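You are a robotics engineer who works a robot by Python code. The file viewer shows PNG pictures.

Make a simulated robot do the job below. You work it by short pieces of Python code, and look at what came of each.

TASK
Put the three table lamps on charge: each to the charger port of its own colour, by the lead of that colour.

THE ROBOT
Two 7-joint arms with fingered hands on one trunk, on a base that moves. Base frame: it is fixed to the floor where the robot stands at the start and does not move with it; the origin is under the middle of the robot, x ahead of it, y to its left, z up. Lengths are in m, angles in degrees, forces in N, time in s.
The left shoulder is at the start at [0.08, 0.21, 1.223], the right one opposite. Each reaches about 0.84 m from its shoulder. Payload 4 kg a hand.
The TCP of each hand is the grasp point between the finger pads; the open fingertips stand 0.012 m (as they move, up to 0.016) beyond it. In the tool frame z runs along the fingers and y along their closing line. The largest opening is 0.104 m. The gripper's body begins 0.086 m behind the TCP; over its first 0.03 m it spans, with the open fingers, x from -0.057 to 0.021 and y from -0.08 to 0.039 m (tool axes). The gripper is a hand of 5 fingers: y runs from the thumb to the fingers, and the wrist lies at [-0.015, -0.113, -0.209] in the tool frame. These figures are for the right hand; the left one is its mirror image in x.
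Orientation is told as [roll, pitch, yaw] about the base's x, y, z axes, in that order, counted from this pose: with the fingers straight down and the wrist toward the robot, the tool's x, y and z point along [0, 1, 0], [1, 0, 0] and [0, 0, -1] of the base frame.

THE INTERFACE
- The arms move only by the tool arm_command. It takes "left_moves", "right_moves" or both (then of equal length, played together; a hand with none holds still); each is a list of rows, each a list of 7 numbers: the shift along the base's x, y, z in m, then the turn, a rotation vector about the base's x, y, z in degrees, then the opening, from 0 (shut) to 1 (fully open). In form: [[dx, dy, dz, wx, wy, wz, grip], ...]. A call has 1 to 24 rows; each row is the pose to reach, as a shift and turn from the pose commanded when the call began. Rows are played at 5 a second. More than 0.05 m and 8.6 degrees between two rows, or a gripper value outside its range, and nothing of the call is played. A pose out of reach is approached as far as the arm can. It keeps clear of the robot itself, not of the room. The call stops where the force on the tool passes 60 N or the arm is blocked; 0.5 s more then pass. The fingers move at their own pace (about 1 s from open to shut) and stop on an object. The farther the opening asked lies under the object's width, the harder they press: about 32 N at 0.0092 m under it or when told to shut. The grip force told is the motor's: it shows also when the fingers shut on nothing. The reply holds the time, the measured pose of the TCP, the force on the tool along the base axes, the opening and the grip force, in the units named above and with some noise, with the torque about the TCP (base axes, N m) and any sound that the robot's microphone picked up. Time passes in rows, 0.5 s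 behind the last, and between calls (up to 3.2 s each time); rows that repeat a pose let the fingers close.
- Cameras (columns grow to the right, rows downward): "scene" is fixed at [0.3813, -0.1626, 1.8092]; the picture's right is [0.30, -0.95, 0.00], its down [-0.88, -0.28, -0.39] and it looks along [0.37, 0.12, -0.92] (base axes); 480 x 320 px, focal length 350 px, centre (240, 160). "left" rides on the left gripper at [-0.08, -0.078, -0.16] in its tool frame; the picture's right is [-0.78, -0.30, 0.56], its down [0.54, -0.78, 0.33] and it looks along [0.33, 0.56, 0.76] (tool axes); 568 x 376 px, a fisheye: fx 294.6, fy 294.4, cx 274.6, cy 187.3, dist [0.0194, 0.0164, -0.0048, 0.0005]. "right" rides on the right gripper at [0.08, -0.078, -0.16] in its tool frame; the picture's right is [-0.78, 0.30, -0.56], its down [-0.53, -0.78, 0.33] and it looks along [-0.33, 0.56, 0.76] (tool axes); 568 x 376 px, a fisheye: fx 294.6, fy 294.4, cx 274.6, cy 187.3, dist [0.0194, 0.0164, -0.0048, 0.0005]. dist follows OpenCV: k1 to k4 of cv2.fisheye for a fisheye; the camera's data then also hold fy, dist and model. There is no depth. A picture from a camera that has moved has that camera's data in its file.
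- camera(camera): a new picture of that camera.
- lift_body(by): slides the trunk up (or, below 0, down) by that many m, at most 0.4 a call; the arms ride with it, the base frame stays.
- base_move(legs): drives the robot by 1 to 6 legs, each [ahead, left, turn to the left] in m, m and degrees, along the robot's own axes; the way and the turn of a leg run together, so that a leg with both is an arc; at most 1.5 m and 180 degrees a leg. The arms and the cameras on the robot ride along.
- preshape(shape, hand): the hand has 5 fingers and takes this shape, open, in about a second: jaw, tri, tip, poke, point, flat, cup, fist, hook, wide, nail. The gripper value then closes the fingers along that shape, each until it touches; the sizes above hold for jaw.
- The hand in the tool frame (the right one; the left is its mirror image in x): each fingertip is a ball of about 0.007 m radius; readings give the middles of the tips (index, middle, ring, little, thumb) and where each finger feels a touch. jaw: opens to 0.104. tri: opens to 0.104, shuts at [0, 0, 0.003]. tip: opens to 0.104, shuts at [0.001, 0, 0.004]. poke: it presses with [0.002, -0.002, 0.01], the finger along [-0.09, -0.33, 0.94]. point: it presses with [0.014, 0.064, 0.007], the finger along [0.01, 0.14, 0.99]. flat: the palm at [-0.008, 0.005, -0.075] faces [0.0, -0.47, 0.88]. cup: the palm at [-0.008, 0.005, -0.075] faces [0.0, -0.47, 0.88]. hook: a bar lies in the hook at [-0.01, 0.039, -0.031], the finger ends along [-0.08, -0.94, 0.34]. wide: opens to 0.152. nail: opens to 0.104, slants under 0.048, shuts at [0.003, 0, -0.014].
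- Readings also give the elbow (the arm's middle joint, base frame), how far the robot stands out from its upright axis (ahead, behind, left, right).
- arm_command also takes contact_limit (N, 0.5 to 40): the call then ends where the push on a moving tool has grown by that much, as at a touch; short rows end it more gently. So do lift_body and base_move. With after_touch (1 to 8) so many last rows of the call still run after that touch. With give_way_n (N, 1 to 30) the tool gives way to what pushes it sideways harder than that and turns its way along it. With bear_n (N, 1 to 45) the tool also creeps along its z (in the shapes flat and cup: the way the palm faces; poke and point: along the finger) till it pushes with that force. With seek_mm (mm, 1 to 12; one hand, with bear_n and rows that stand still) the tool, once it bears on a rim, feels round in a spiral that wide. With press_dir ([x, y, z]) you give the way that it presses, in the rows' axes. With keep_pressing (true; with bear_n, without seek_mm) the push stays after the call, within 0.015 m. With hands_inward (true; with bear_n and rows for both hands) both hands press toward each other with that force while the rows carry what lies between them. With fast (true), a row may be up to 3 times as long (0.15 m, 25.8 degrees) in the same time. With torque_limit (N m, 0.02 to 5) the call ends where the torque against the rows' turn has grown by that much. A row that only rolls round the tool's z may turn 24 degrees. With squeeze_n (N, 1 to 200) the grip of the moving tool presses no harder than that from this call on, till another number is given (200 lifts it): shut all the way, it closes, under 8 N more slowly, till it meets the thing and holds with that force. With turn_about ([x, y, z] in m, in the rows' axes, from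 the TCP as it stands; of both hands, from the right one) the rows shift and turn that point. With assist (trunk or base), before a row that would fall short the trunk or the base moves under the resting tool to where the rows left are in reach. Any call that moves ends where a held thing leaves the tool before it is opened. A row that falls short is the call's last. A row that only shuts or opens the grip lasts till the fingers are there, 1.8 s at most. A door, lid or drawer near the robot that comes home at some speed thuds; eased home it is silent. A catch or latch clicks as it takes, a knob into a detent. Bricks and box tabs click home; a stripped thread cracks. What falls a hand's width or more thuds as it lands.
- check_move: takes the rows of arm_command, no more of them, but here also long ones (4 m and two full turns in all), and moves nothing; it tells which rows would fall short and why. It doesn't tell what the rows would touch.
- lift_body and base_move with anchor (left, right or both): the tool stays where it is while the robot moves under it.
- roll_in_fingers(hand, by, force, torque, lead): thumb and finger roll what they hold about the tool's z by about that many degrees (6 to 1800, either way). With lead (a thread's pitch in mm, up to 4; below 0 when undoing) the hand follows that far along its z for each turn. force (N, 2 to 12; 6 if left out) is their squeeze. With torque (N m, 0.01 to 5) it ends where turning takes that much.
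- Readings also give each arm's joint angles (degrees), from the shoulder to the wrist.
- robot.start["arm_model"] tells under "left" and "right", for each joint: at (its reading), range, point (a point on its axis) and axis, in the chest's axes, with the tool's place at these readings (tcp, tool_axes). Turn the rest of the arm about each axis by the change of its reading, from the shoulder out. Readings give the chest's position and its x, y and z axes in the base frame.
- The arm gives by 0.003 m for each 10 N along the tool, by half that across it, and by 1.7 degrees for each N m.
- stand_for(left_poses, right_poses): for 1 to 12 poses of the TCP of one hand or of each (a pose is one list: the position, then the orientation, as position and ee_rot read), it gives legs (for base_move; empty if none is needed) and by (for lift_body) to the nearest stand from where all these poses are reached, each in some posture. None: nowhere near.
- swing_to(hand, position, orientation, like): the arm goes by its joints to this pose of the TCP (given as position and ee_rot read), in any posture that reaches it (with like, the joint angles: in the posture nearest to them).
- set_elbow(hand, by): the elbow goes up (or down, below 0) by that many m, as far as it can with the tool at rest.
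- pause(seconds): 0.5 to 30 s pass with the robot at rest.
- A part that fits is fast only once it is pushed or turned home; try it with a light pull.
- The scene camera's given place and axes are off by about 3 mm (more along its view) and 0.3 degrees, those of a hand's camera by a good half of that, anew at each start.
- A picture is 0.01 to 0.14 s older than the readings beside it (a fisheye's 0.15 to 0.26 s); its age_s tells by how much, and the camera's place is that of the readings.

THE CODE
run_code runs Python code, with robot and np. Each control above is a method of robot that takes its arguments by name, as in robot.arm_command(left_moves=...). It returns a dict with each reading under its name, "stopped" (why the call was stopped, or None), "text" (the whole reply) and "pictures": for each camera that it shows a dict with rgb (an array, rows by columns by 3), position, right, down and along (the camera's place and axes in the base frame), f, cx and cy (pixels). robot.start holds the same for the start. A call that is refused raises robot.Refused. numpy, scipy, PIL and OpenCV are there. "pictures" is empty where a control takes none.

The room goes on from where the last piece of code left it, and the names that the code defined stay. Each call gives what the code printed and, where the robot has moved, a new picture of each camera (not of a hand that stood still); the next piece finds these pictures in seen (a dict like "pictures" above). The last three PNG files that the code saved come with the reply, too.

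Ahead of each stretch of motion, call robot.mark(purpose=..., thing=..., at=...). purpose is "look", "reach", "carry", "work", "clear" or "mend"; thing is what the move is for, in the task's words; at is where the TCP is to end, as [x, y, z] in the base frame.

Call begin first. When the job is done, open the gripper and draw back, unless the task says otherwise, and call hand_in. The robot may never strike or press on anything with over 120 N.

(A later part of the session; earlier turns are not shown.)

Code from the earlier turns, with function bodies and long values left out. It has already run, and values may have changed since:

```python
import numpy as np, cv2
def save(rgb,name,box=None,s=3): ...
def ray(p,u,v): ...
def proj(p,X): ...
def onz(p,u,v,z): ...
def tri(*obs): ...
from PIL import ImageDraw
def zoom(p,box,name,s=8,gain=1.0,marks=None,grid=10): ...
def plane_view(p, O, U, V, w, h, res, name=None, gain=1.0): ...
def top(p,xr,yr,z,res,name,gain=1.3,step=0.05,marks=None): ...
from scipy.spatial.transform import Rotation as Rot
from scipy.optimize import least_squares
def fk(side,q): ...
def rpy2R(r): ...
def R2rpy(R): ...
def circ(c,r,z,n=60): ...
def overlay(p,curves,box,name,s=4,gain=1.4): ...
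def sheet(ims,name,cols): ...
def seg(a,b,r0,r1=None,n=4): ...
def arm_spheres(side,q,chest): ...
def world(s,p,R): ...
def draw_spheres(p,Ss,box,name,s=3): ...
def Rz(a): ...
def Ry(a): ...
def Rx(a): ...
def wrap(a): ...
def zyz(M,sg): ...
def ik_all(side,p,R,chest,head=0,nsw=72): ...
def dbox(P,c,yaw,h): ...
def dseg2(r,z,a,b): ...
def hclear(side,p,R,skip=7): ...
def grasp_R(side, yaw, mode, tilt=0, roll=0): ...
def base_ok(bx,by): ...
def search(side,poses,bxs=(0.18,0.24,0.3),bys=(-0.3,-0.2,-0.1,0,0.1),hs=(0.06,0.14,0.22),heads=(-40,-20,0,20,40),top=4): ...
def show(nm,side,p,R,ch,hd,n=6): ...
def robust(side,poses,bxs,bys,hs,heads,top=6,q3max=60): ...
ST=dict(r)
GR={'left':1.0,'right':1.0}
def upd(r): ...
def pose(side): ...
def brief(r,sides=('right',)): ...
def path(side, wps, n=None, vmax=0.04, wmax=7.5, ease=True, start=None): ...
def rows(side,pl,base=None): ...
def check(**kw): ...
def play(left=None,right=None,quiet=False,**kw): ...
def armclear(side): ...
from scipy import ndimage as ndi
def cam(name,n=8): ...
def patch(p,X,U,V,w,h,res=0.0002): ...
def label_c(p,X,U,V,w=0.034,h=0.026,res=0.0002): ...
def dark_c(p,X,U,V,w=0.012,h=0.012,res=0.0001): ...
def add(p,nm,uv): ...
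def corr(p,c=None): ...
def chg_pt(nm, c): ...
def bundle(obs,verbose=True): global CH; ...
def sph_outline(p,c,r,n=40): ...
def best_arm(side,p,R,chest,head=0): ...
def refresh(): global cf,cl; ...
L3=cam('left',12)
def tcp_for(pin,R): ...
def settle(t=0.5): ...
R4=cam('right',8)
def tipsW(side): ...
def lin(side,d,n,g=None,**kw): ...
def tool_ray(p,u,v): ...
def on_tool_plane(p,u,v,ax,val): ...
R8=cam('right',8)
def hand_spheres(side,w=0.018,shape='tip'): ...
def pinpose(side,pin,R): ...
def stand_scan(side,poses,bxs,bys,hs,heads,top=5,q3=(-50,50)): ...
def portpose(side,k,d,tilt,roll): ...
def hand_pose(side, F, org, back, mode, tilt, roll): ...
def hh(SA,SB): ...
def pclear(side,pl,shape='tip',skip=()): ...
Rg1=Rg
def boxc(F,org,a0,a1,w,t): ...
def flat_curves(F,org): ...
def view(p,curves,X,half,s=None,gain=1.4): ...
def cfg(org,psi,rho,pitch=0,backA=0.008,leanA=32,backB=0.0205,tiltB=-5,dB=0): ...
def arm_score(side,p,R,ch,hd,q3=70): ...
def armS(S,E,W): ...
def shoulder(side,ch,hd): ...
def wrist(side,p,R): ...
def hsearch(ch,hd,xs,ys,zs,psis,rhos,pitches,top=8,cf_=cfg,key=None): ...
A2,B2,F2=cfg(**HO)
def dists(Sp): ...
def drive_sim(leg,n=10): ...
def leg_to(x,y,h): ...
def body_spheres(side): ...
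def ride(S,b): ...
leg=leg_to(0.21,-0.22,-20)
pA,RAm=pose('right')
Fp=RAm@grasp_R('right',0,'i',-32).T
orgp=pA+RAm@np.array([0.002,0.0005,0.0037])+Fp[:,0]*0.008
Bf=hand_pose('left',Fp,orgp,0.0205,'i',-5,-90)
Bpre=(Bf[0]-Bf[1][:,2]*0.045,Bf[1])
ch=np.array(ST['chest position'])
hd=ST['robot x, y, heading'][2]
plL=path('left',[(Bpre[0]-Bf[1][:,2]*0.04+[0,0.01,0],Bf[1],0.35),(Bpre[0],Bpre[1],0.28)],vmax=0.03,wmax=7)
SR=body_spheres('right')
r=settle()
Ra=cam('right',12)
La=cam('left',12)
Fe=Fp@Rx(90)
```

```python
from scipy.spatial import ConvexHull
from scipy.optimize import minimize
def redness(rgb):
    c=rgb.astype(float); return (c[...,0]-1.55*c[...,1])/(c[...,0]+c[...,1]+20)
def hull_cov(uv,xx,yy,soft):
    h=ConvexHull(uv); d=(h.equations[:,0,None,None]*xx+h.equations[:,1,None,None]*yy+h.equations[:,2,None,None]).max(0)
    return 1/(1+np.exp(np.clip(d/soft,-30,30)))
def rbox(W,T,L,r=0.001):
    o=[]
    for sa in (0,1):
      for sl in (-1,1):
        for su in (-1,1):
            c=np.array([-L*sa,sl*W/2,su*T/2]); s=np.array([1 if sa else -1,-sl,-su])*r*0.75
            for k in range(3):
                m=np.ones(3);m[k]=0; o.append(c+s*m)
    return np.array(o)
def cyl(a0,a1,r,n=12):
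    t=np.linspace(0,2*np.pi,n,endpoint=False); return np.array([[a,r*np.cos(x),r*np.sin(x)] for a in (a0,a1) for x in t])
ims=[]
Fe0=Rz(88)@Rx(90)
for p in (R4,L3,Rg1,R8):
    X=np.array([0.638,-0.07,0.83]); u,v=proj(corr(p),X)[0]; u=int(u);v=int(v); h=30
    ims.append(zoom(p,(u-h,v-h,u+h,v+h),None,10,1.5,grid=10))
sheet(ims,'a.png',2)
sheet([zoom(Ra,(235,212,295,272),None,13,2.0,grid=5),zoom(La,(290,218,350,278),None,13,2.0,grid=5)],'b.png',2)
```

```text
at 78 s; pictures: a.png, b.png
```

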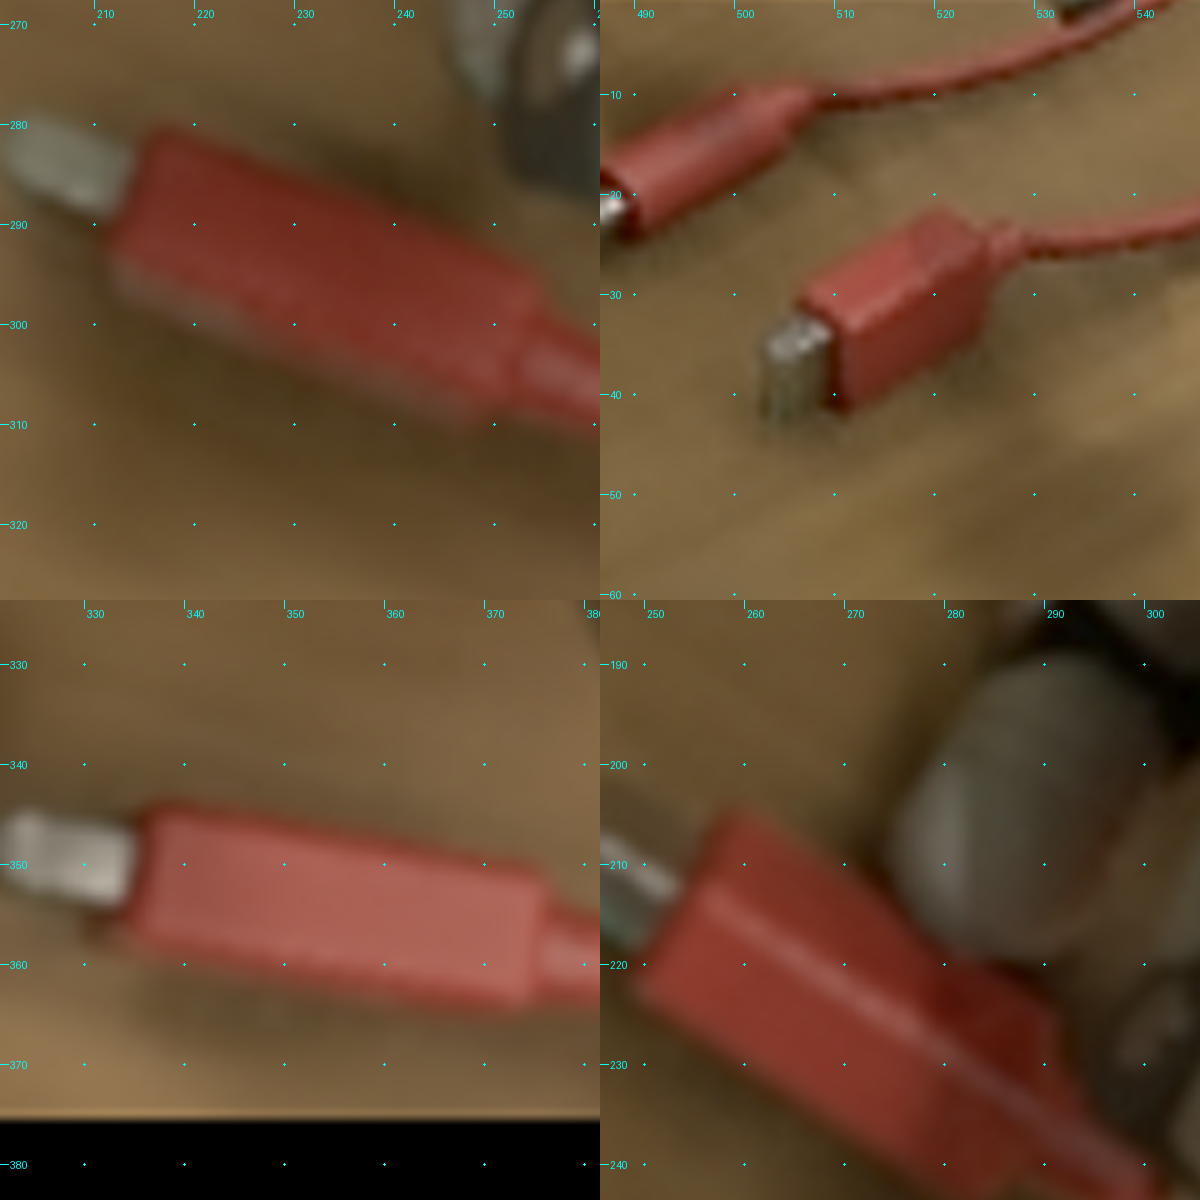

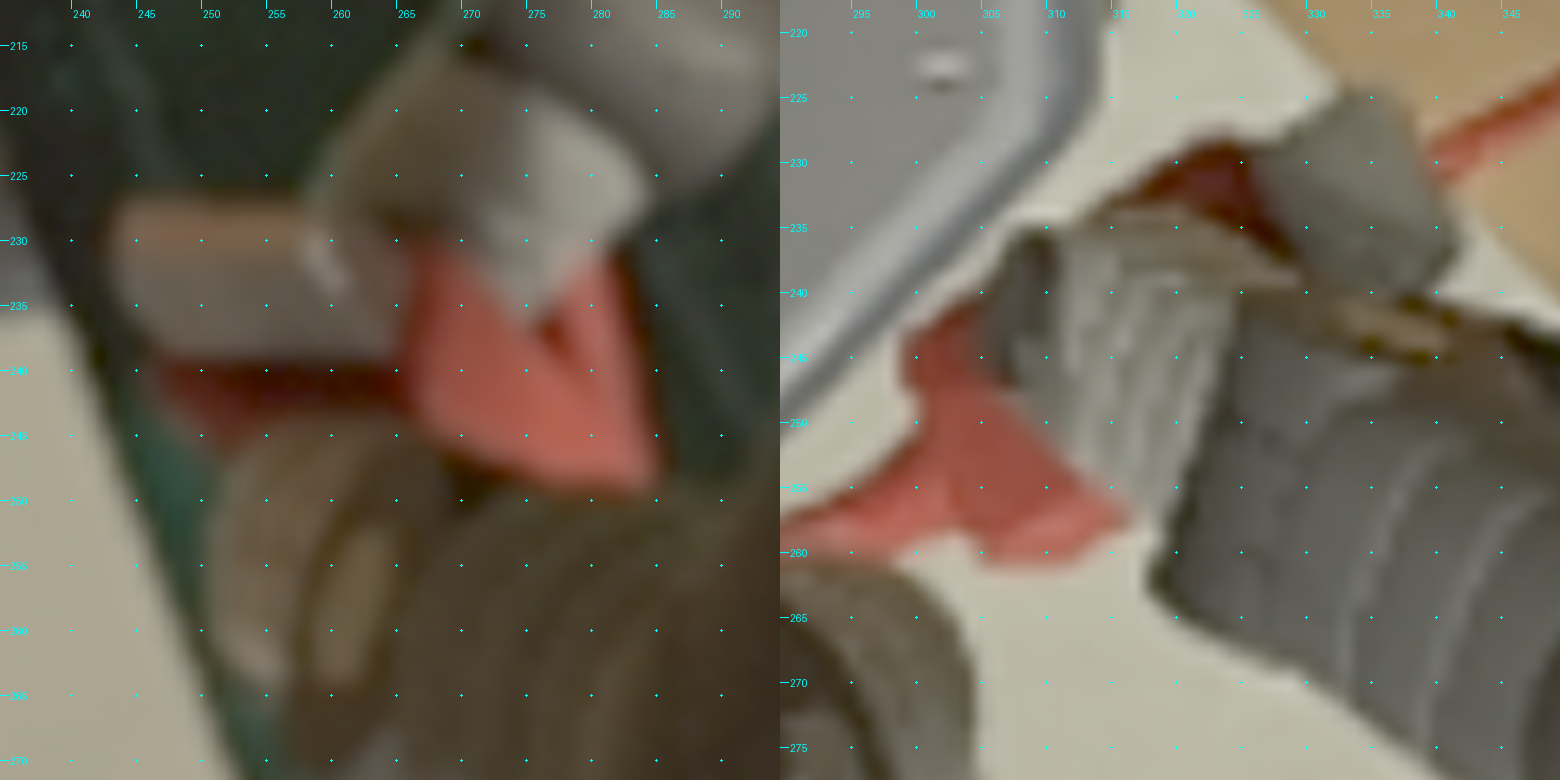

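```python
P_=lambda p,u,v,z: onz(corr(p),u,v,z)
c=[P_(Rg1,*uv,0.838) for uv in ((336,343.5),(333.5,357.8),(376.7,351),(374.7,365))]; print('L,T',np.linalg.norm(c[0]-c[2]),np.linalg.norm(c[0]-c[1]),'tip',np.linalg.norm(P_(Rg1,321,348.5,0.8355)-P_(Rg1,334.3,350.5,0.8355)))
o,d=ray(corr(L3),510.5,33.5); a=o+d*(0.634-o[0])/d[0]; o,d=ray(corr(L3),510.5,42); b=o+d*(0.634-o[0])/d[0]; print('W',a,b)
PW,PTH,PL,TL=0.017,0.009,0.026,0.009
def flat_curves(F,org): return boxc(F,org,-PL,0,PW,PTH)+boxc(F,org,0,TL,0.012,0.0045)
def fit_pose(obs,F0,org0,sp=0.004,sr=8,extra=None):
    # obs: (picture, local point, u, v, sigma px)
    def f(x):
        F=F0@Rot.from_rotvec(x[3:6],degrees=True).as_matrix(); o=org0+x[:3]*1e-3
        e=[(proj(corr(p),o+F@np.array(X))[0]-[u,v])/s for p,X,u,v,s in obs]
        return np.r_[np.ravel(e),x[:3]*1e-3/sp,x[3:6]/sr,[] if extra is None else extra(F,o)]
    s=least_squares(f,np.zeros(6)); x=s.x; sd=np.sqrt(np.diag(np.linalg.inv(s.jac.T@s.jac)))
    print('d mm',x[:3].round(1),'rot',x[3:].round(1),'sd',sd.round(1),'res',np.round(s.fun[:2*len(obs)],1))
    return F0@Rot.from_rotvec(x[3:6],degrees=True).as_matrix(),org0+x[:3]*1e-3
w,t=PW/2-0.0003,PTH/2-0.0003
obs=[(La,(-PL,-w,-t),298.3,244,0.7),(La,(-PL,w,-t),305,261,0.7),(La,(-PL,w,t),312,261.3,0.7),(La,(0,-w,-t),323.5,227.3,0.7),(La,(TL,-0.0055,-0.001),334.5,224,1),(La,(TL,0.0055,0.001),342,237,1),
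(Ra,(0,w,-t),265.7,242.5,1),(Ra,(0,-w,-t),246.3,241.5,1),(Ra,(TL,-0.0055,0.0018),243.5,226.7,1),(Ra,(0,-0.006,-0.00225),247,239,1),(Ra,(0,0.006,-0.00225),264,239.3,1)]
Fh,oh=fit_pose(obs,Fe,orgp)
sheet([view(p,flat_curves(Fh,oh),oh-Fh[:,0]*0.01,h,gain=1.8) for p,h in ((Ra,40),(La,40))],'a.png',2)
tp=tipsW('right'); print('A tips in plug frame',(tp[[0,4]]-oh)@Fh*1000)
```

```text
L,T 0.02708250748541218 0.00927183528254184 tip 0.008568276608947722
W [ 0.634  -0.0522  0.8398] [ 0.634  -0.0528  0.8251]
d mm [-2.4  1.6 -3.1] rot [ 2.6  3.2 -0.2] sd [0.4 0.2 0.6 2.1 1.7 0.9] res [ 0.  -0.8  1.1  0.5 -0.6  0.4 -1.1 -0.8  0.7  0.   0.4 -0.5  0.5  0.
 -1.6 -0.3  1.   0.4  1.3 -0.2 -0.1  0.4]
A tips in plug frame [[ -5.4397   4.1562   7.7265]
 [ -5.5817   5.2748 -11.7799]]
at 78 s; pictures: a.png
```

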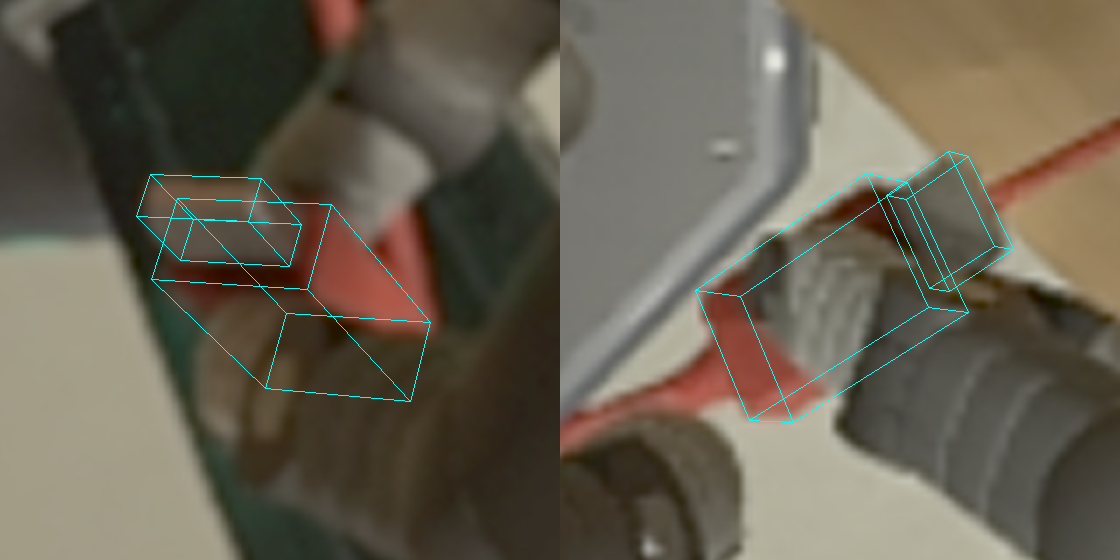

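```python
PW,PL=0.0165,0.027
Fq=Fh@Rx(-90)
Bf=hand_pose('left',Fq,oh,0.0205,'i',-5,-90)
tg=Bf[0]-Bf[1][:,2]*0.011
print(hh(world(hand_spheres('right',0.007),*pose('right')),world(hand_spheres('left',0.028),*Bf)))
r=play(left=path('left',[(tg,Bf[1],0.28)],vmax=0.012),contact_limit=3); r=settle()
Ra=cam('right',8); La=cam('left',8)
tl=tipsW('left'); print('B tips in plug frame',(tl[[0,4]]-oh)@Fh*1000)
sheet([view(p,flat_curves(Fh,oh)+[sph_outline(p,tl[i],0.007) for i in (0,4)],oh-Fh[:,0]*0.015,h,gain=1.8) for p,h in ((Ra,60),(La,60))]+[view(p,[],oh-Fh[:,0]*0.015,h,gain=1.8) for p,h in ((Ra,60),(La,60))],'a.png',2)
```

```text
(np.float64(0.009106385018220201), np.int64(13), np.int64(14))
stopped: None t 79.7
  left [0.511, -0.2024, 0.927] [-11.4, 39.7, 70.2] F [0.3, -0.2, -0.1] T [-0.02, 0.02, 0.02] w 0.0266 gf 0.0 
   q [6.9, -2.9, -62.7, 93.7, -6.5, -83.8, 134.7] E [0.3072, 0.1087, 1.1216]
  # right_touch: [[0.0012, 0.0045, 0.0033], -, -, -, [-0.0004, -0.0055, 0.003]]
  # left joints allow a turn about the tool's z of: [190.0, -50.0]
B tips in plug frame [[-19.1589 -24.7889 -10.5704]
 [-20.1937  20.501  -12.1484]]
at 80 s; pictures: scene, left, a.png
```

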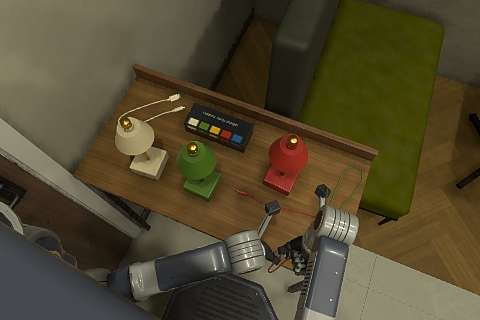

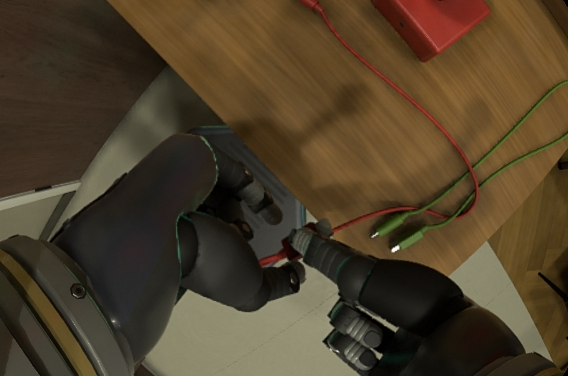

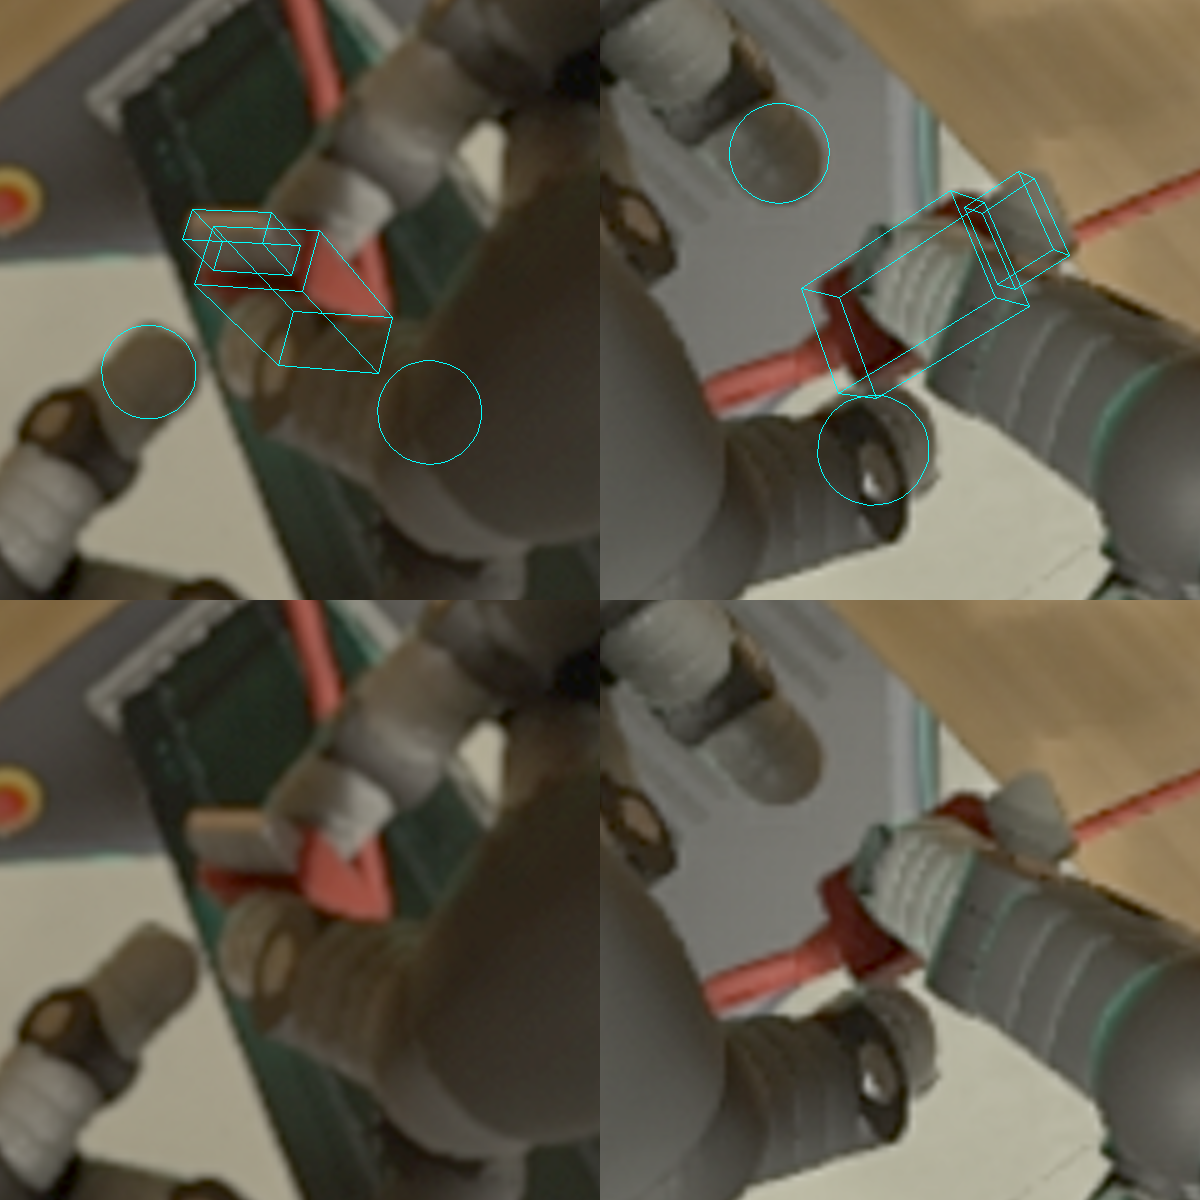

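```python
La2=La
zoom(La2,(275,210,340,275),'b.png',14,2.0,grid=5)
```

```text
at 80 s; pictures: b.png
```

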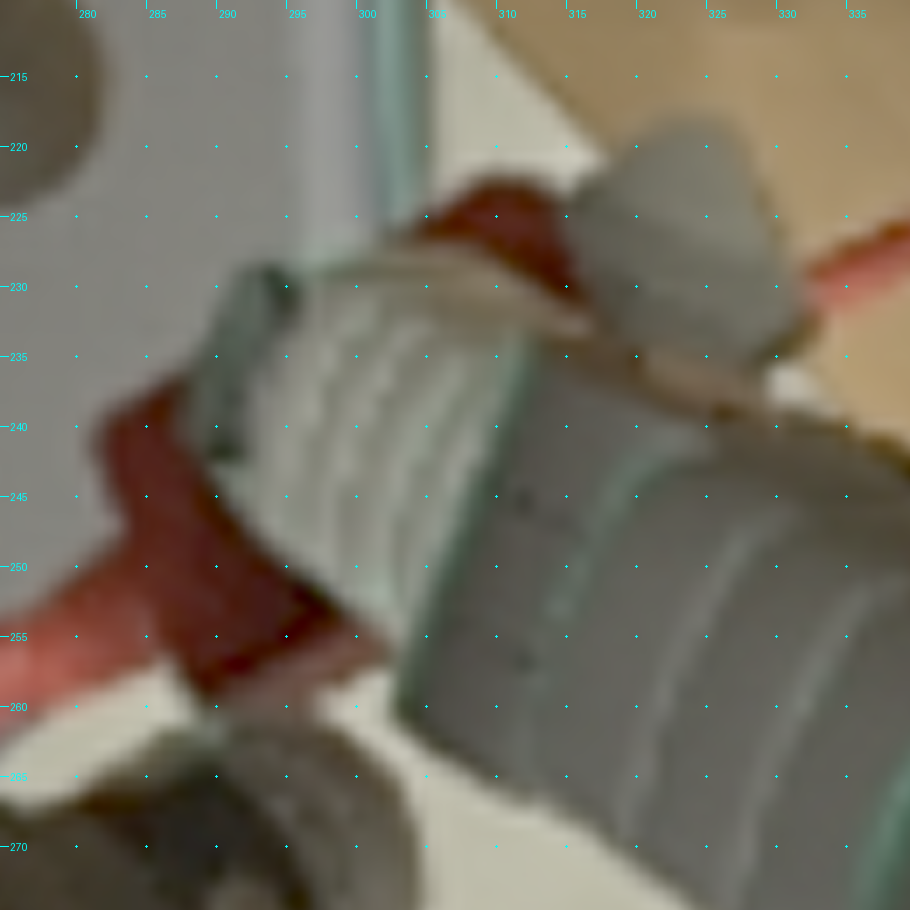

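```python
w,t=PW/2-0.0003,PTH/2-0.0003
La1=obs[0][0];Ra1=obs[-1][0]
obs=[(La1,(-PL,-w,-t),298.3,244,1),(La1,(-PL,w,-t),305,261,1),(La1,(-PL,w,t),312,261.3,1),(La1,(0,-w,-t),323.5,227.3,1),(La1,(TL,-0.0055,-0.001),334.5,224,1.4),(La1,(TL,0.0055,0.001),342,237,1.4),
(Ra,(0,w,-t),265.7,242.5,1),(Ra,(0,-w,-t),246.3,241.5,1),(Ra,(TL,-0.0055,0.0018),243.5,226.7,1),(Ra,(0,-0.006,-0.00225),247,239,1),(Ra,(0,0.006,-0.00225),264,239.3,1),
(La2,(-PL,-w,-t),281,240,0.7),(La2,(-PL,w,-t),289,260,0.7),(La2,(-PL,w,t),297,261.5,1),(La2,(0,-w,-t),310.5,221.5,0.7),(La2,(TL,-0.0055,-0.001),325,217,1),(La2,(TL,0.0055,0.001),333.5,232.5,1)]
tpA=tipsW('right')[[0,4]].mean(0)
Fh,oh=fit_pose(obs,Fh,oh,extra=lambda F,o:[((tpA-o)@F[:,2])/0.001, np.degrees(F[:,0]@pose('right')[1][:,1])/3, np.degrees(F[:,1]@pose('right')[1][:,1])/4])
print('A tips',(tipsW('right')[[0,4]]-oh)@Fh*1000,'B tips',(tipsW('left')[[0,4]]-oh)@Fh*1000)
sheet([view(p,flat_curves(Fh,oh),oh-Fh[:,0]*0.01,h,gain=1.8) for p,h in ((Ra,40),(La2,40))],'a.png',2)
```

```text
d mm [ 1.8 -0.3  1.6] rot [1.1 2.3 1.3] sd [0.3 0.2 0.5 1.7 1.1 0.7] res [ 1.3 -0.7  1.8 -0.1  0.8 -0.6  1.2 -0.9  1.9 -0.4  1.7 -0.7 -0.1 -0.1
 -2.1 -0.3  0.   0.5  0.5 -0.3 -0.5  0.2 -0.5  0.8 -1.7  1.5 -1.9  0.1
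 -0.5 -0.4 -0.3  1.1 -0.9  0.6]
A tips [[ -7.9387   3.7243   8.251 ]
 [ -6.9645   4.3727 -10.5219]] B tips [[-21.4975 -25.2881 -10.0215]
 [-21.4184  19.9738 -12.4897]]
at 80 s; pictures: a.png
```

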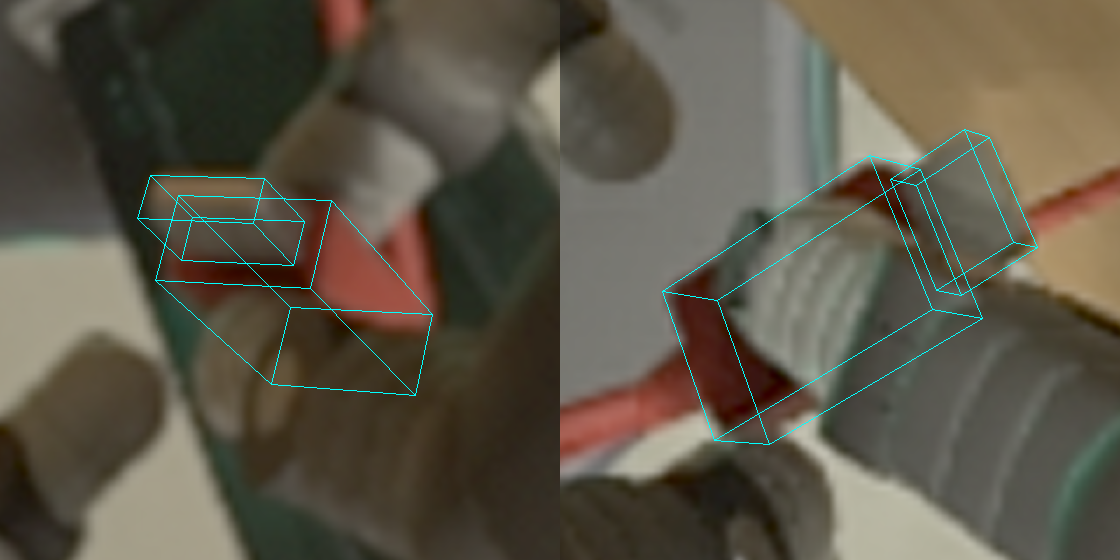

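```python
pL,RL=pose('left'); mid=tipsW('left')[[0,4]].mean(0); gl=RL.T@(mid-pL); print(gl)
Rn=Fh@Rx(-90)@grasp_R('left',0,'i',-5,-90)
tg=oh+Fh@np.array([-0.021,0.0,0.0006])-Rn@gl
r=play(left=path('left',[(tg,Rn,0.28)],vmax=0.005),contact_limit=3); r=settle()
Ra=cam('right',8); La=cam('left',8)
tl=tipsW('left'); print('B tips in plug frame',(tl[[0,4]]-oh)@Fh*1000)
sheet([view(p,flat_curves(Fh,oh)+[sph_outline(p,tl[i],0.007) for i in (0,4)],oh-Fh[:,0]*0.015,h,gain=1.8) for p,h in ((Ra,50),(La,50))],'a.png',2)
```

```text
[-0.0003  0.0002  0.0039]
stopped: None t 81.3
  left [0.5121, -0.211, 0.9188] [-14.0, 37.9, 69.4] F [-0.1, -0.9, 0.0] T [0.0, 0.01, 0.02] w 0.0266 gf 0.0 
   q [4.3, 0.3, -65.9, 90.6, -7.4, -82.5, 141.7] E [0.3222, 0.1114, 1.1227]
  # right_touch: [[0.0013, 0.0045, 0.0025], -, -, -, [0.0009, -0.0054, 0.0032]]
  # left joints allow a turn about the tool's z of: [310.0, -50.0]
B tips in plug frame [[-20.6434 -24.2171   1.176 ]
 [-21.5391  21.0861  -0.0705]]
at 82 s; pictures: scene, left, a.png
```

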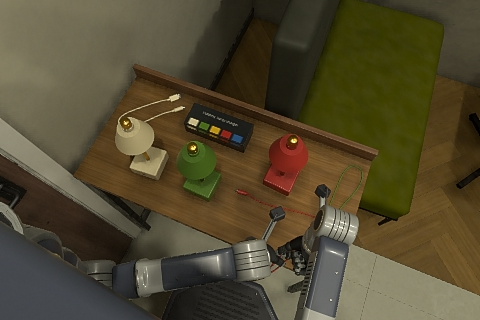

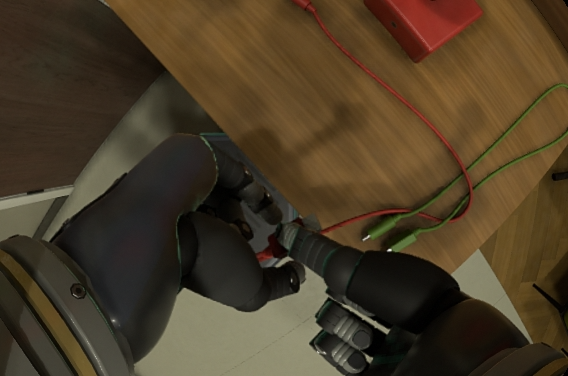

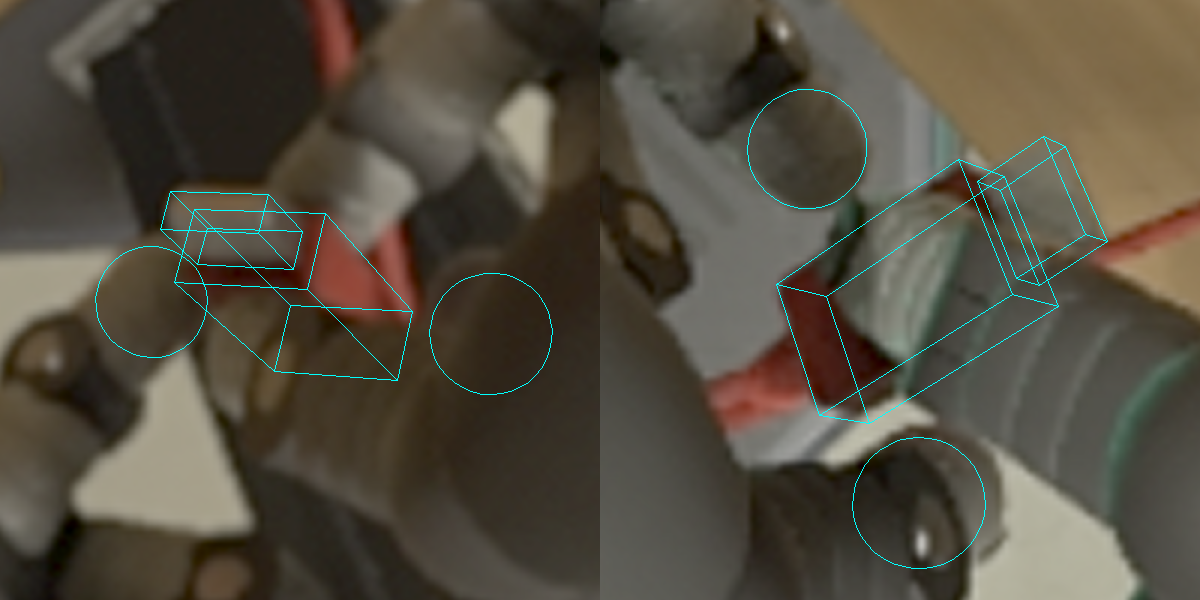

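```python
d=Fh[:,1]*0.0012
r=upd(robot.arm_command(left_moves=[[*d,0,0,0,0.28],[*d,0,0,0,0.0],[*d,0,0,0,0.0]],squeeze_n=7)); GR['left']=0.0; brief(r,('left','right'))
tl=tipsW('left'); print('B tips in plug frame',(tl[[0,4]]-oh)@Fh*1000)
Ra=cam('right',8); La=cam('left',8)
sheet([view(p,flat_curves(Fh,oh),oh-Fh[:,0]*0.015,h,gain=1.8) for p,h in ((Ra,50),(La,50))],'a.png',2)
```

```text
stopped: None t 83.5
  left [0.5122, -0.2131, 0.9205] [-14.0, 37.8, 69.6] F [-0.7, 0.5, 0.2] T [0.03, 0.01, 0.06] w 0.0129 gf 6.3 
   q [3.9, 0.7, -66.2, 90.7, -7.0, -82.9, 142.3] E [0.331, 0.1089, 1.1213]
  right [0.5245, -0.221, 0.9267] [-17.1, 46.5, -90.5] F [0.0, -1.1, 1.5] T [-0.06, -0.03, -0.02] w 0.0061 gf 12.2 
   q [50.0, -10.1, -51.8, 96.4, 0.4, -103.6, 79.8] E [0.2686, -0.288, 1.1275]
  # left_mean force: [0.02, 0.35, -0.17]
  # left_touch: [[-0.0006, 0.0082, 0.0031], -, -, -, [-0.0005, -0.0088, 0.0031]]
  # right_mean force: [0.05, -0.43, 0.89]
  # right_touch: [[0.0011, 0.0053, 0.0036], -, -, -, [0.0011, -0.0046, 0.0024]]
  # left joints allow a turn about the tool's z of: [310.0, -50.0]
B tips in plug frame [[-20.1818 -12.3064   0.9669]
 [-20.317   15.6006  -1.0725]]
at 83 s; pictures: scene, left, a.png
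```

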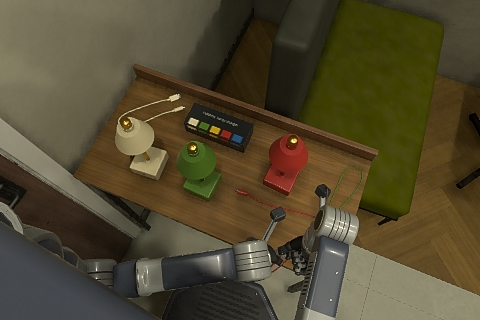

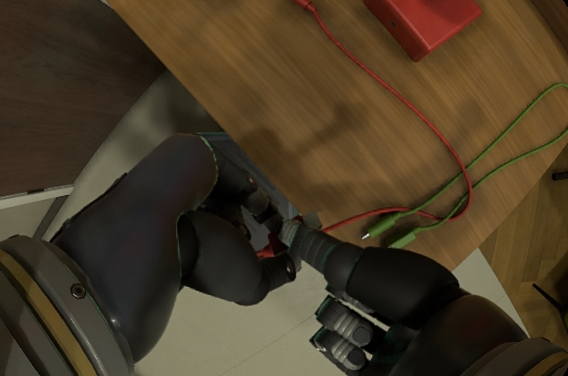

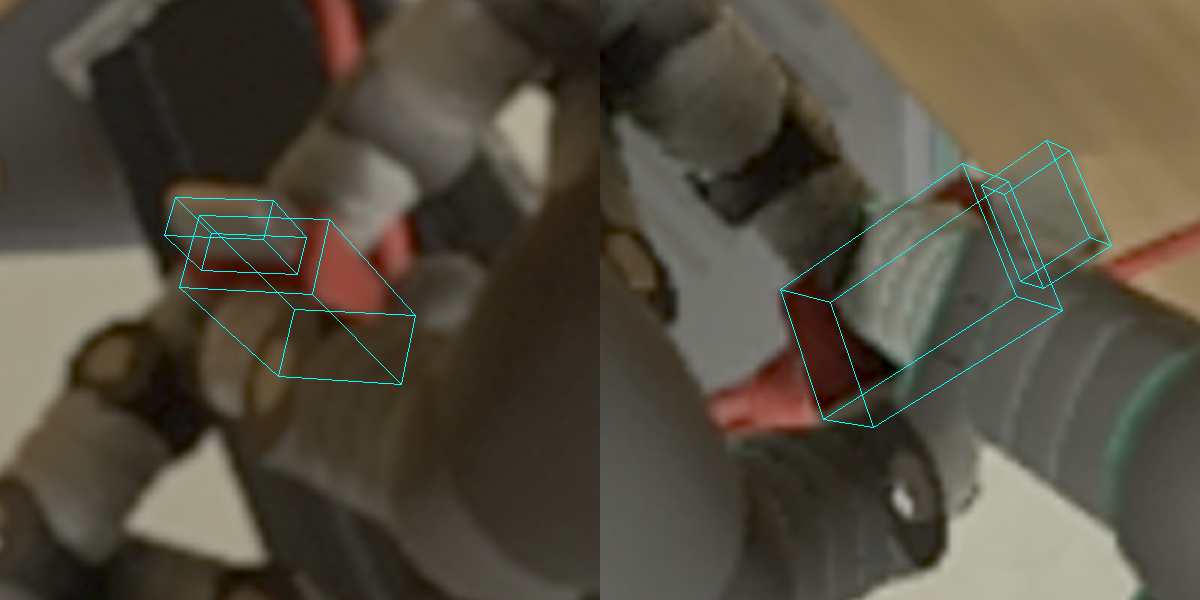

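```python
r=upd(robot.arm_command(left_moves=[[0,0,0,0,0,0,0.0]]*2,squeeze_n=13)); print(r['left_width'],r['left_grip_force'])
pA,RAm=pose('right')
robot.mark(purpose='clear',thing='red lead, charger plug',at=list(pA-RAm[:,2]*0.045))
pl=[(pA,RAm,0.17),(pA-RAm[:,2]*0.004,RAm,0.17),(pA-RAm[:,2]*0.015,RAm,0.17),(pA-RAm[:,2]*0.03,RAm,0.2),(pA-RAm[:,2]*0.04,RAm,0.22)]
r=play(right=pl); r=settle(); brief(r,('left',)); print(r['left_fingertips'])
Ra=cam('right',12); La=cam('left',12)
tl=tipsW('left')
sheet([view(p,flat_curves(Fh,oh)+[sph_outline(p,tl[i],0.007) for i in (0,4)],oh-Fh[:,0]*0.012,h,gain=1.8) for p,h in ((Ra,40),(La,40))]+[view(p,[],oh-Fh[:,0]*0.012,h,gain=1.8) for p,h in ((Ra,40),(La,40))],'a.png',2)
```

```text
0.0109 13.5
stopped: None t 87.3
  right [0.5323, -0.2511, 0.9524] [-17.1, 46.6, -90.5] F [0.5, -0.9, 0.2] T [0.0, -0.01, -0.03] w 0.0218 gf 0.0 
   q [51.6, -6.8, -49.6, 100.0, 2.4, -109.5, 76.4] E [0.2789, -0.2983, 1.1275]
  # left_touch: [[-0.0037, 0.0077, 0.0044], -, -, -, [-0.0034, -0.0088, 0.0028]]
  # right joints allow a turn about the tool's z of: [10.0, -250.0]
stopped: None t 87.8
  left [0.5123, -0.2133, 0.9208] [-14.1, 37.8, 69.5] F [-0.4, -1.0, -0.3] T [0.03, 0.0, 0.0] w 0.0107 gf 13.4 
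   q [3.9, 0.7, -66.2, 90.8, -7.1, -82.9, 142.3] E [0.331, 0.1089, 1.1213]
  # left_mean force: [-0.04, -0.14, -0.07]
  # left_touch: [[-0.0036, 0.008, 0.0039], -, -, -, [-0.0033, -0.0087, 0.0031]]
  # right_mean force: [-0.14, -0.03, 0.12]
[[-0.0034, 0.0113, 0.0049], [0.008, -0.0032, -0.0581], [0.0243, -0.0032, -0.0664], [0.037, -0.0051, -0.072], [-0.0041, -0.0148, 0.0027]]
at 88 s; pictures: scene, right, a.png
```

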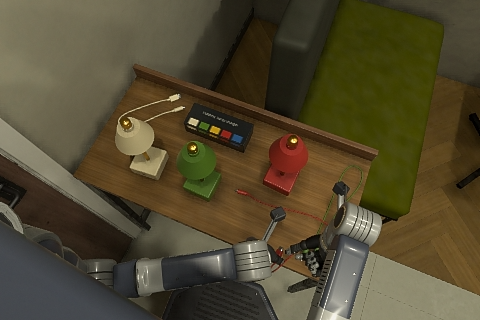

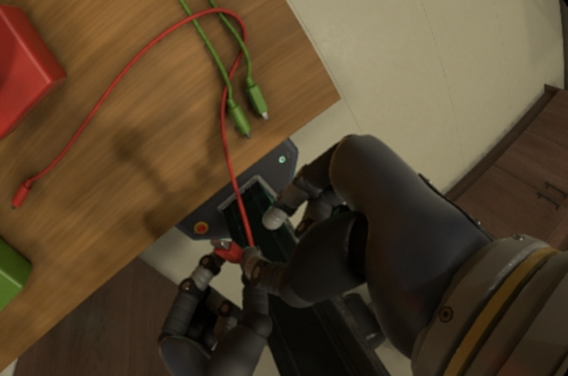

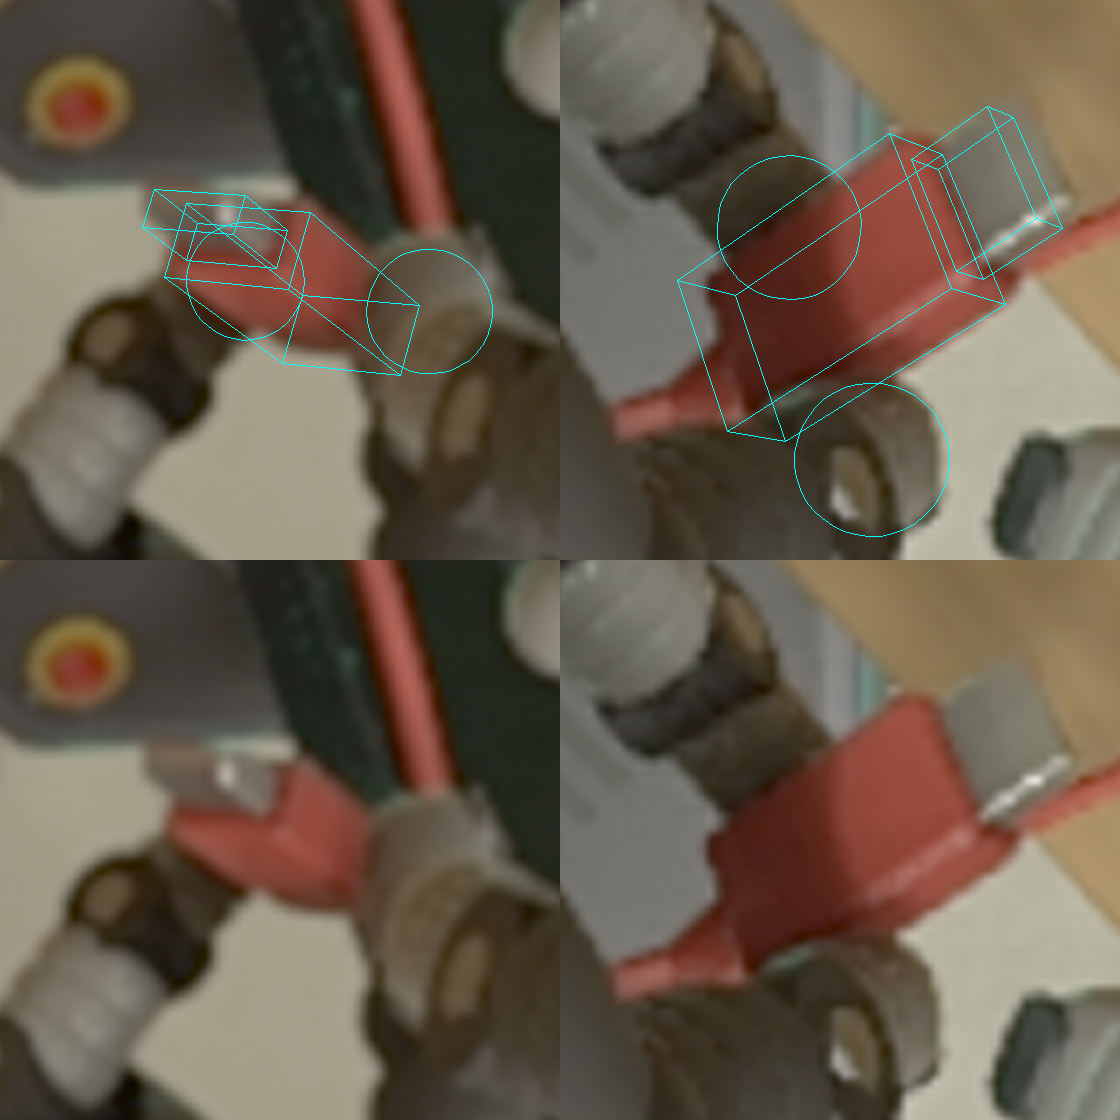

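```python
def sph_dirs(n=60):
    i=np.arange(n)+0.5; ph=np.arccos(1-2*i/n); th=np.pi*(1+5**0.5)*i
    return np.r_[np.stack([np.cos(th)*np.sin(ph),np.sin(th)*np.sin(ph),np.cos(ph)],1),np.eye(3),-np.eye(3)]
SD=sph_dirs()
def rbox(a0,a1,W,T,r):
    c=np.array([[a,l,u] for a in (a0+r,a1-r) for l in (-W/2+r,W/2-r) for u in (-T/2+r,T/2-r)])
    return (c[:,None]+r*SD[None]).reshape(-1,3)
def cyl(a0,a1,r,n=24):
    t=np.linspace(0,2*np.pi,n,endpoint=False); return np.array([[a,r*np.cos(x),r*np.sin(x)] for a in (a0,a1) for x in t])
DIM=dict(W=0.0162,T=0.009,L=0.0265,r=0.0013,TL=0.009,tw=0.012,tt=0.0045)
def flat_parts(D=None):
    D=D or DIM
    tip=np.array([[a,l*(D['tw']/2-c),u*(D['tt']/2-c)] for a,c in ((0,0),(D['TL']-0.0012,0),(D['TL'],0.0008)) for l in (-1,1) for u in (-1,1)])
    return {'body':rbox(-D['L'],0,D['W'],D['T'],D['r']),'tip':tip,'boot':cyl(-D['L']-0.008,-D['L'],0.003)}
def hull2(p,F,o,pts): 
    uv=proj(p,o+pts@F.T); return ConvexHull(uv),uv
def sdist(h,q): return (q@h.equations[:,:2].T+h.equations[:,2]).max(1)
def bil(img,q): return np.stack([ndi.map_coordinates(img[...,k],[q[...,1],q[...,0]],order=3,mode='nearest') for k in range(img.shape[2])],-1)
def edges(p,F,o,parts,use,excl=(),rng=2.5,thr=6):
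    pc=corr(p); H={k:hull2(pc,F,o,v) for k,v in parts.items()}; out=[]
    u0,v0=np.int32(proj(pc,o)[0]); x0,y0=max(u0-90,0),max(v0-90,0); img=p['rgb'][y0:v0+90,x0:u0+90].astype(float)
    for k in use:
        h,uv=H[k]; V=uv[h.vertices]; V=np.r_[V,V[:1]]; s=np.r_[0,np.cumsum(np.linalg.norm(np.diff(V,axis=0),axis=1))]
        t=np.arange(0,s[-1],1.2); Q=np.stack([np.interp(t,s,V[:,0]),np.interp(t,s,V[:,1])],1)
        N=h.equations[(Q@h.equations[:,:2].T+h.equations[:,2]).argmax(1),:2]
        ok=np.ones(len(Q),bool)
        for k2 in parts:
            if k2!=k: ok&=sdist(H[k2][0],Q)>2.0
        for e in excl: ok&=np.hypot(Q[:,0]-e[0],Q[:,1]-e[1])>e[2]
        Q,N=Q[ok],N[ok]
        if len(Q)==0: continue
        ds=np.arange(-rng-0.75,rng+0.76,0.25); S=bil(img,Q[:,None]+ds[None,:,None]*N[:,None]-[x0,y0])
        g=np.linalg.norm(S[:,6:]-S[:,:-6],axis=2); dd=ds[3:-3]; g2=g*np.exp(-(dd/(2.2*rng))**2); j=g2.argmax(1)
        for i in range(len(Q)):
            if 0<j[i]<len(dd)-1 and g[i,j[i]]>thr:
                a,b,c=g2[i,j[i]-1:j[i]+2]; d=dd[j[i]]+0.25*0.5*(a-c)/(a-2*b+c-1e-9); out.append((k,Q[i]+d*N[i]))
    return out
def fit_sil(views,F0,o0,partsf,dims=(),sp=0.003,sr=6,extra=None,iters=(3,2,1.5),D0=None,quiet=False):
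    # views: (picture,use,excl[,T]); T=(R,t) carries the pose into that picture's moment
    D0=dict(D0 or DIM); x=np.zeros(6+len(dims))
    def unp(x):
        D=dict(D0)
        for i,k in enumerate(dims): D[k]=D0[k]+x[6+i]*1e-3
        return F0@Rot.from_rotvec(x[3:6],degrees=True).as_matrix(),o0+x[:3]*1e-3,D
    def tr(v,F,o): return (F,o) if len(v)<4 else (v[3][0]@F,v[3][0]@o+v[3][1])
    for rng in iters:
        F,o,D=unp(x); E=[edges(v[0],*tr(v,F,o),partsf(D),v[1],v[2],rng) for v in views]
        def f(x):
            F,o,D=unp(x); P=partsf(D); e=[]
            for v,ee in zip(views,E):
                for k in v[1]:
                    q=np.array([b for a,b in ee if a==k])
                    if len(q): e.append(sdist(hull2(corr(v[0]),*tr(v,F,o),P[k])[0],q)/0.6)
            e=np.concatenate(e); e=np.sign(e)*np.sqrt(np.log1p(e*e))*0.7
            return np.r_[e,x[:3]*1e-3/sp,x[3:6]/sr,x[6:]/0.7,[] if extra is None else extra(F,o)]
        s=least_squares(f,x,diff_step=None,x_scale=1.0,jac=lambda x:np.stack([(f(x+0.02*d)-f(x-0.02*d))/0.04 for d in np.eye(len(x))],1),max_nfev=15); x=s.x
    F,o,D=unp(x); sd=np.sqrt(np.diag(np.linalg.inv(s.jac.T@s.jac)))
    if not quiet: print('d',x.round(1),'sd',sd.round(1),{k:round(D[k]*1000,1) for k in dims})
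    ims=[]
    for v,ee in zip(views,E):
        pc=corr(v[0]); Fv,ov=tr(v,F,o); u,vv=proj(pc,ov-Fv[:,0]*0.008)[0]; hf=38; box=(int(u)-hf,int(vv)-hf,int(u)+hf,int(vv)+hf); sc=8
        im=zoom(v[0],box,None,sc,1.8,marks=[b for a,b in ee],grid=10); d=ImageDraw.Draw(im)
        for k,pts in partsf(D).items():
            h,uv=hull2(pc,Fv,ov,pts); V=uv[h.vertices]; V=np.r_[V,V[:1]]; d.line([((a-box[0]+.5)*sc-.5,(b-box[1]+.5)*sc-.5) for a,b in V],fill='cyan')
        ims.append(im)
    return F,o,D,ims
o1=oh+Fh[:,0]*0.0025
F1,o1,D1,ims=fit_sil([(La,('body','tip'),[(294,263,17)]),(Ra,('body','tip'),[(256,262,15)])],Fh,o1,flat_parts,dims=('W','T','L','TL'))
sheet(ims,'a.png',2)
pL,RL=pose('left'); print('plug in left tool',RL.T@(o1-pL)*1000,RL.T@F1,'tips',(tipsW('left')[[0,4]]-o1)@F1*1000)
```

```text
d [-0.4 -0.4 -0.7  1.2  0.9 -0.9  0.4  0.6  0.7  0.5] sd [0.3 0.1 0.3 2.3 1.  0.8 0.3 0.5 0.4 0.3] {'W': np.float64(16.6), 'T': np.float64(9.6), 'L': np.float64(27.2), 'TL': np.float64(9.5)}
plug in left tool [-22.1863   1.5025   1.8538] [[-0.9945 -0.0162 -0.1033]
 [ 0.0145 -0.9997  0.0178]
 [-0.1036  0.0162  0.9945]] tips [[-18.857  -10.0504   1.2634]
 [-18.3106  16.0184  -1.3175]]
at 88 s; pictures: a.png
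```

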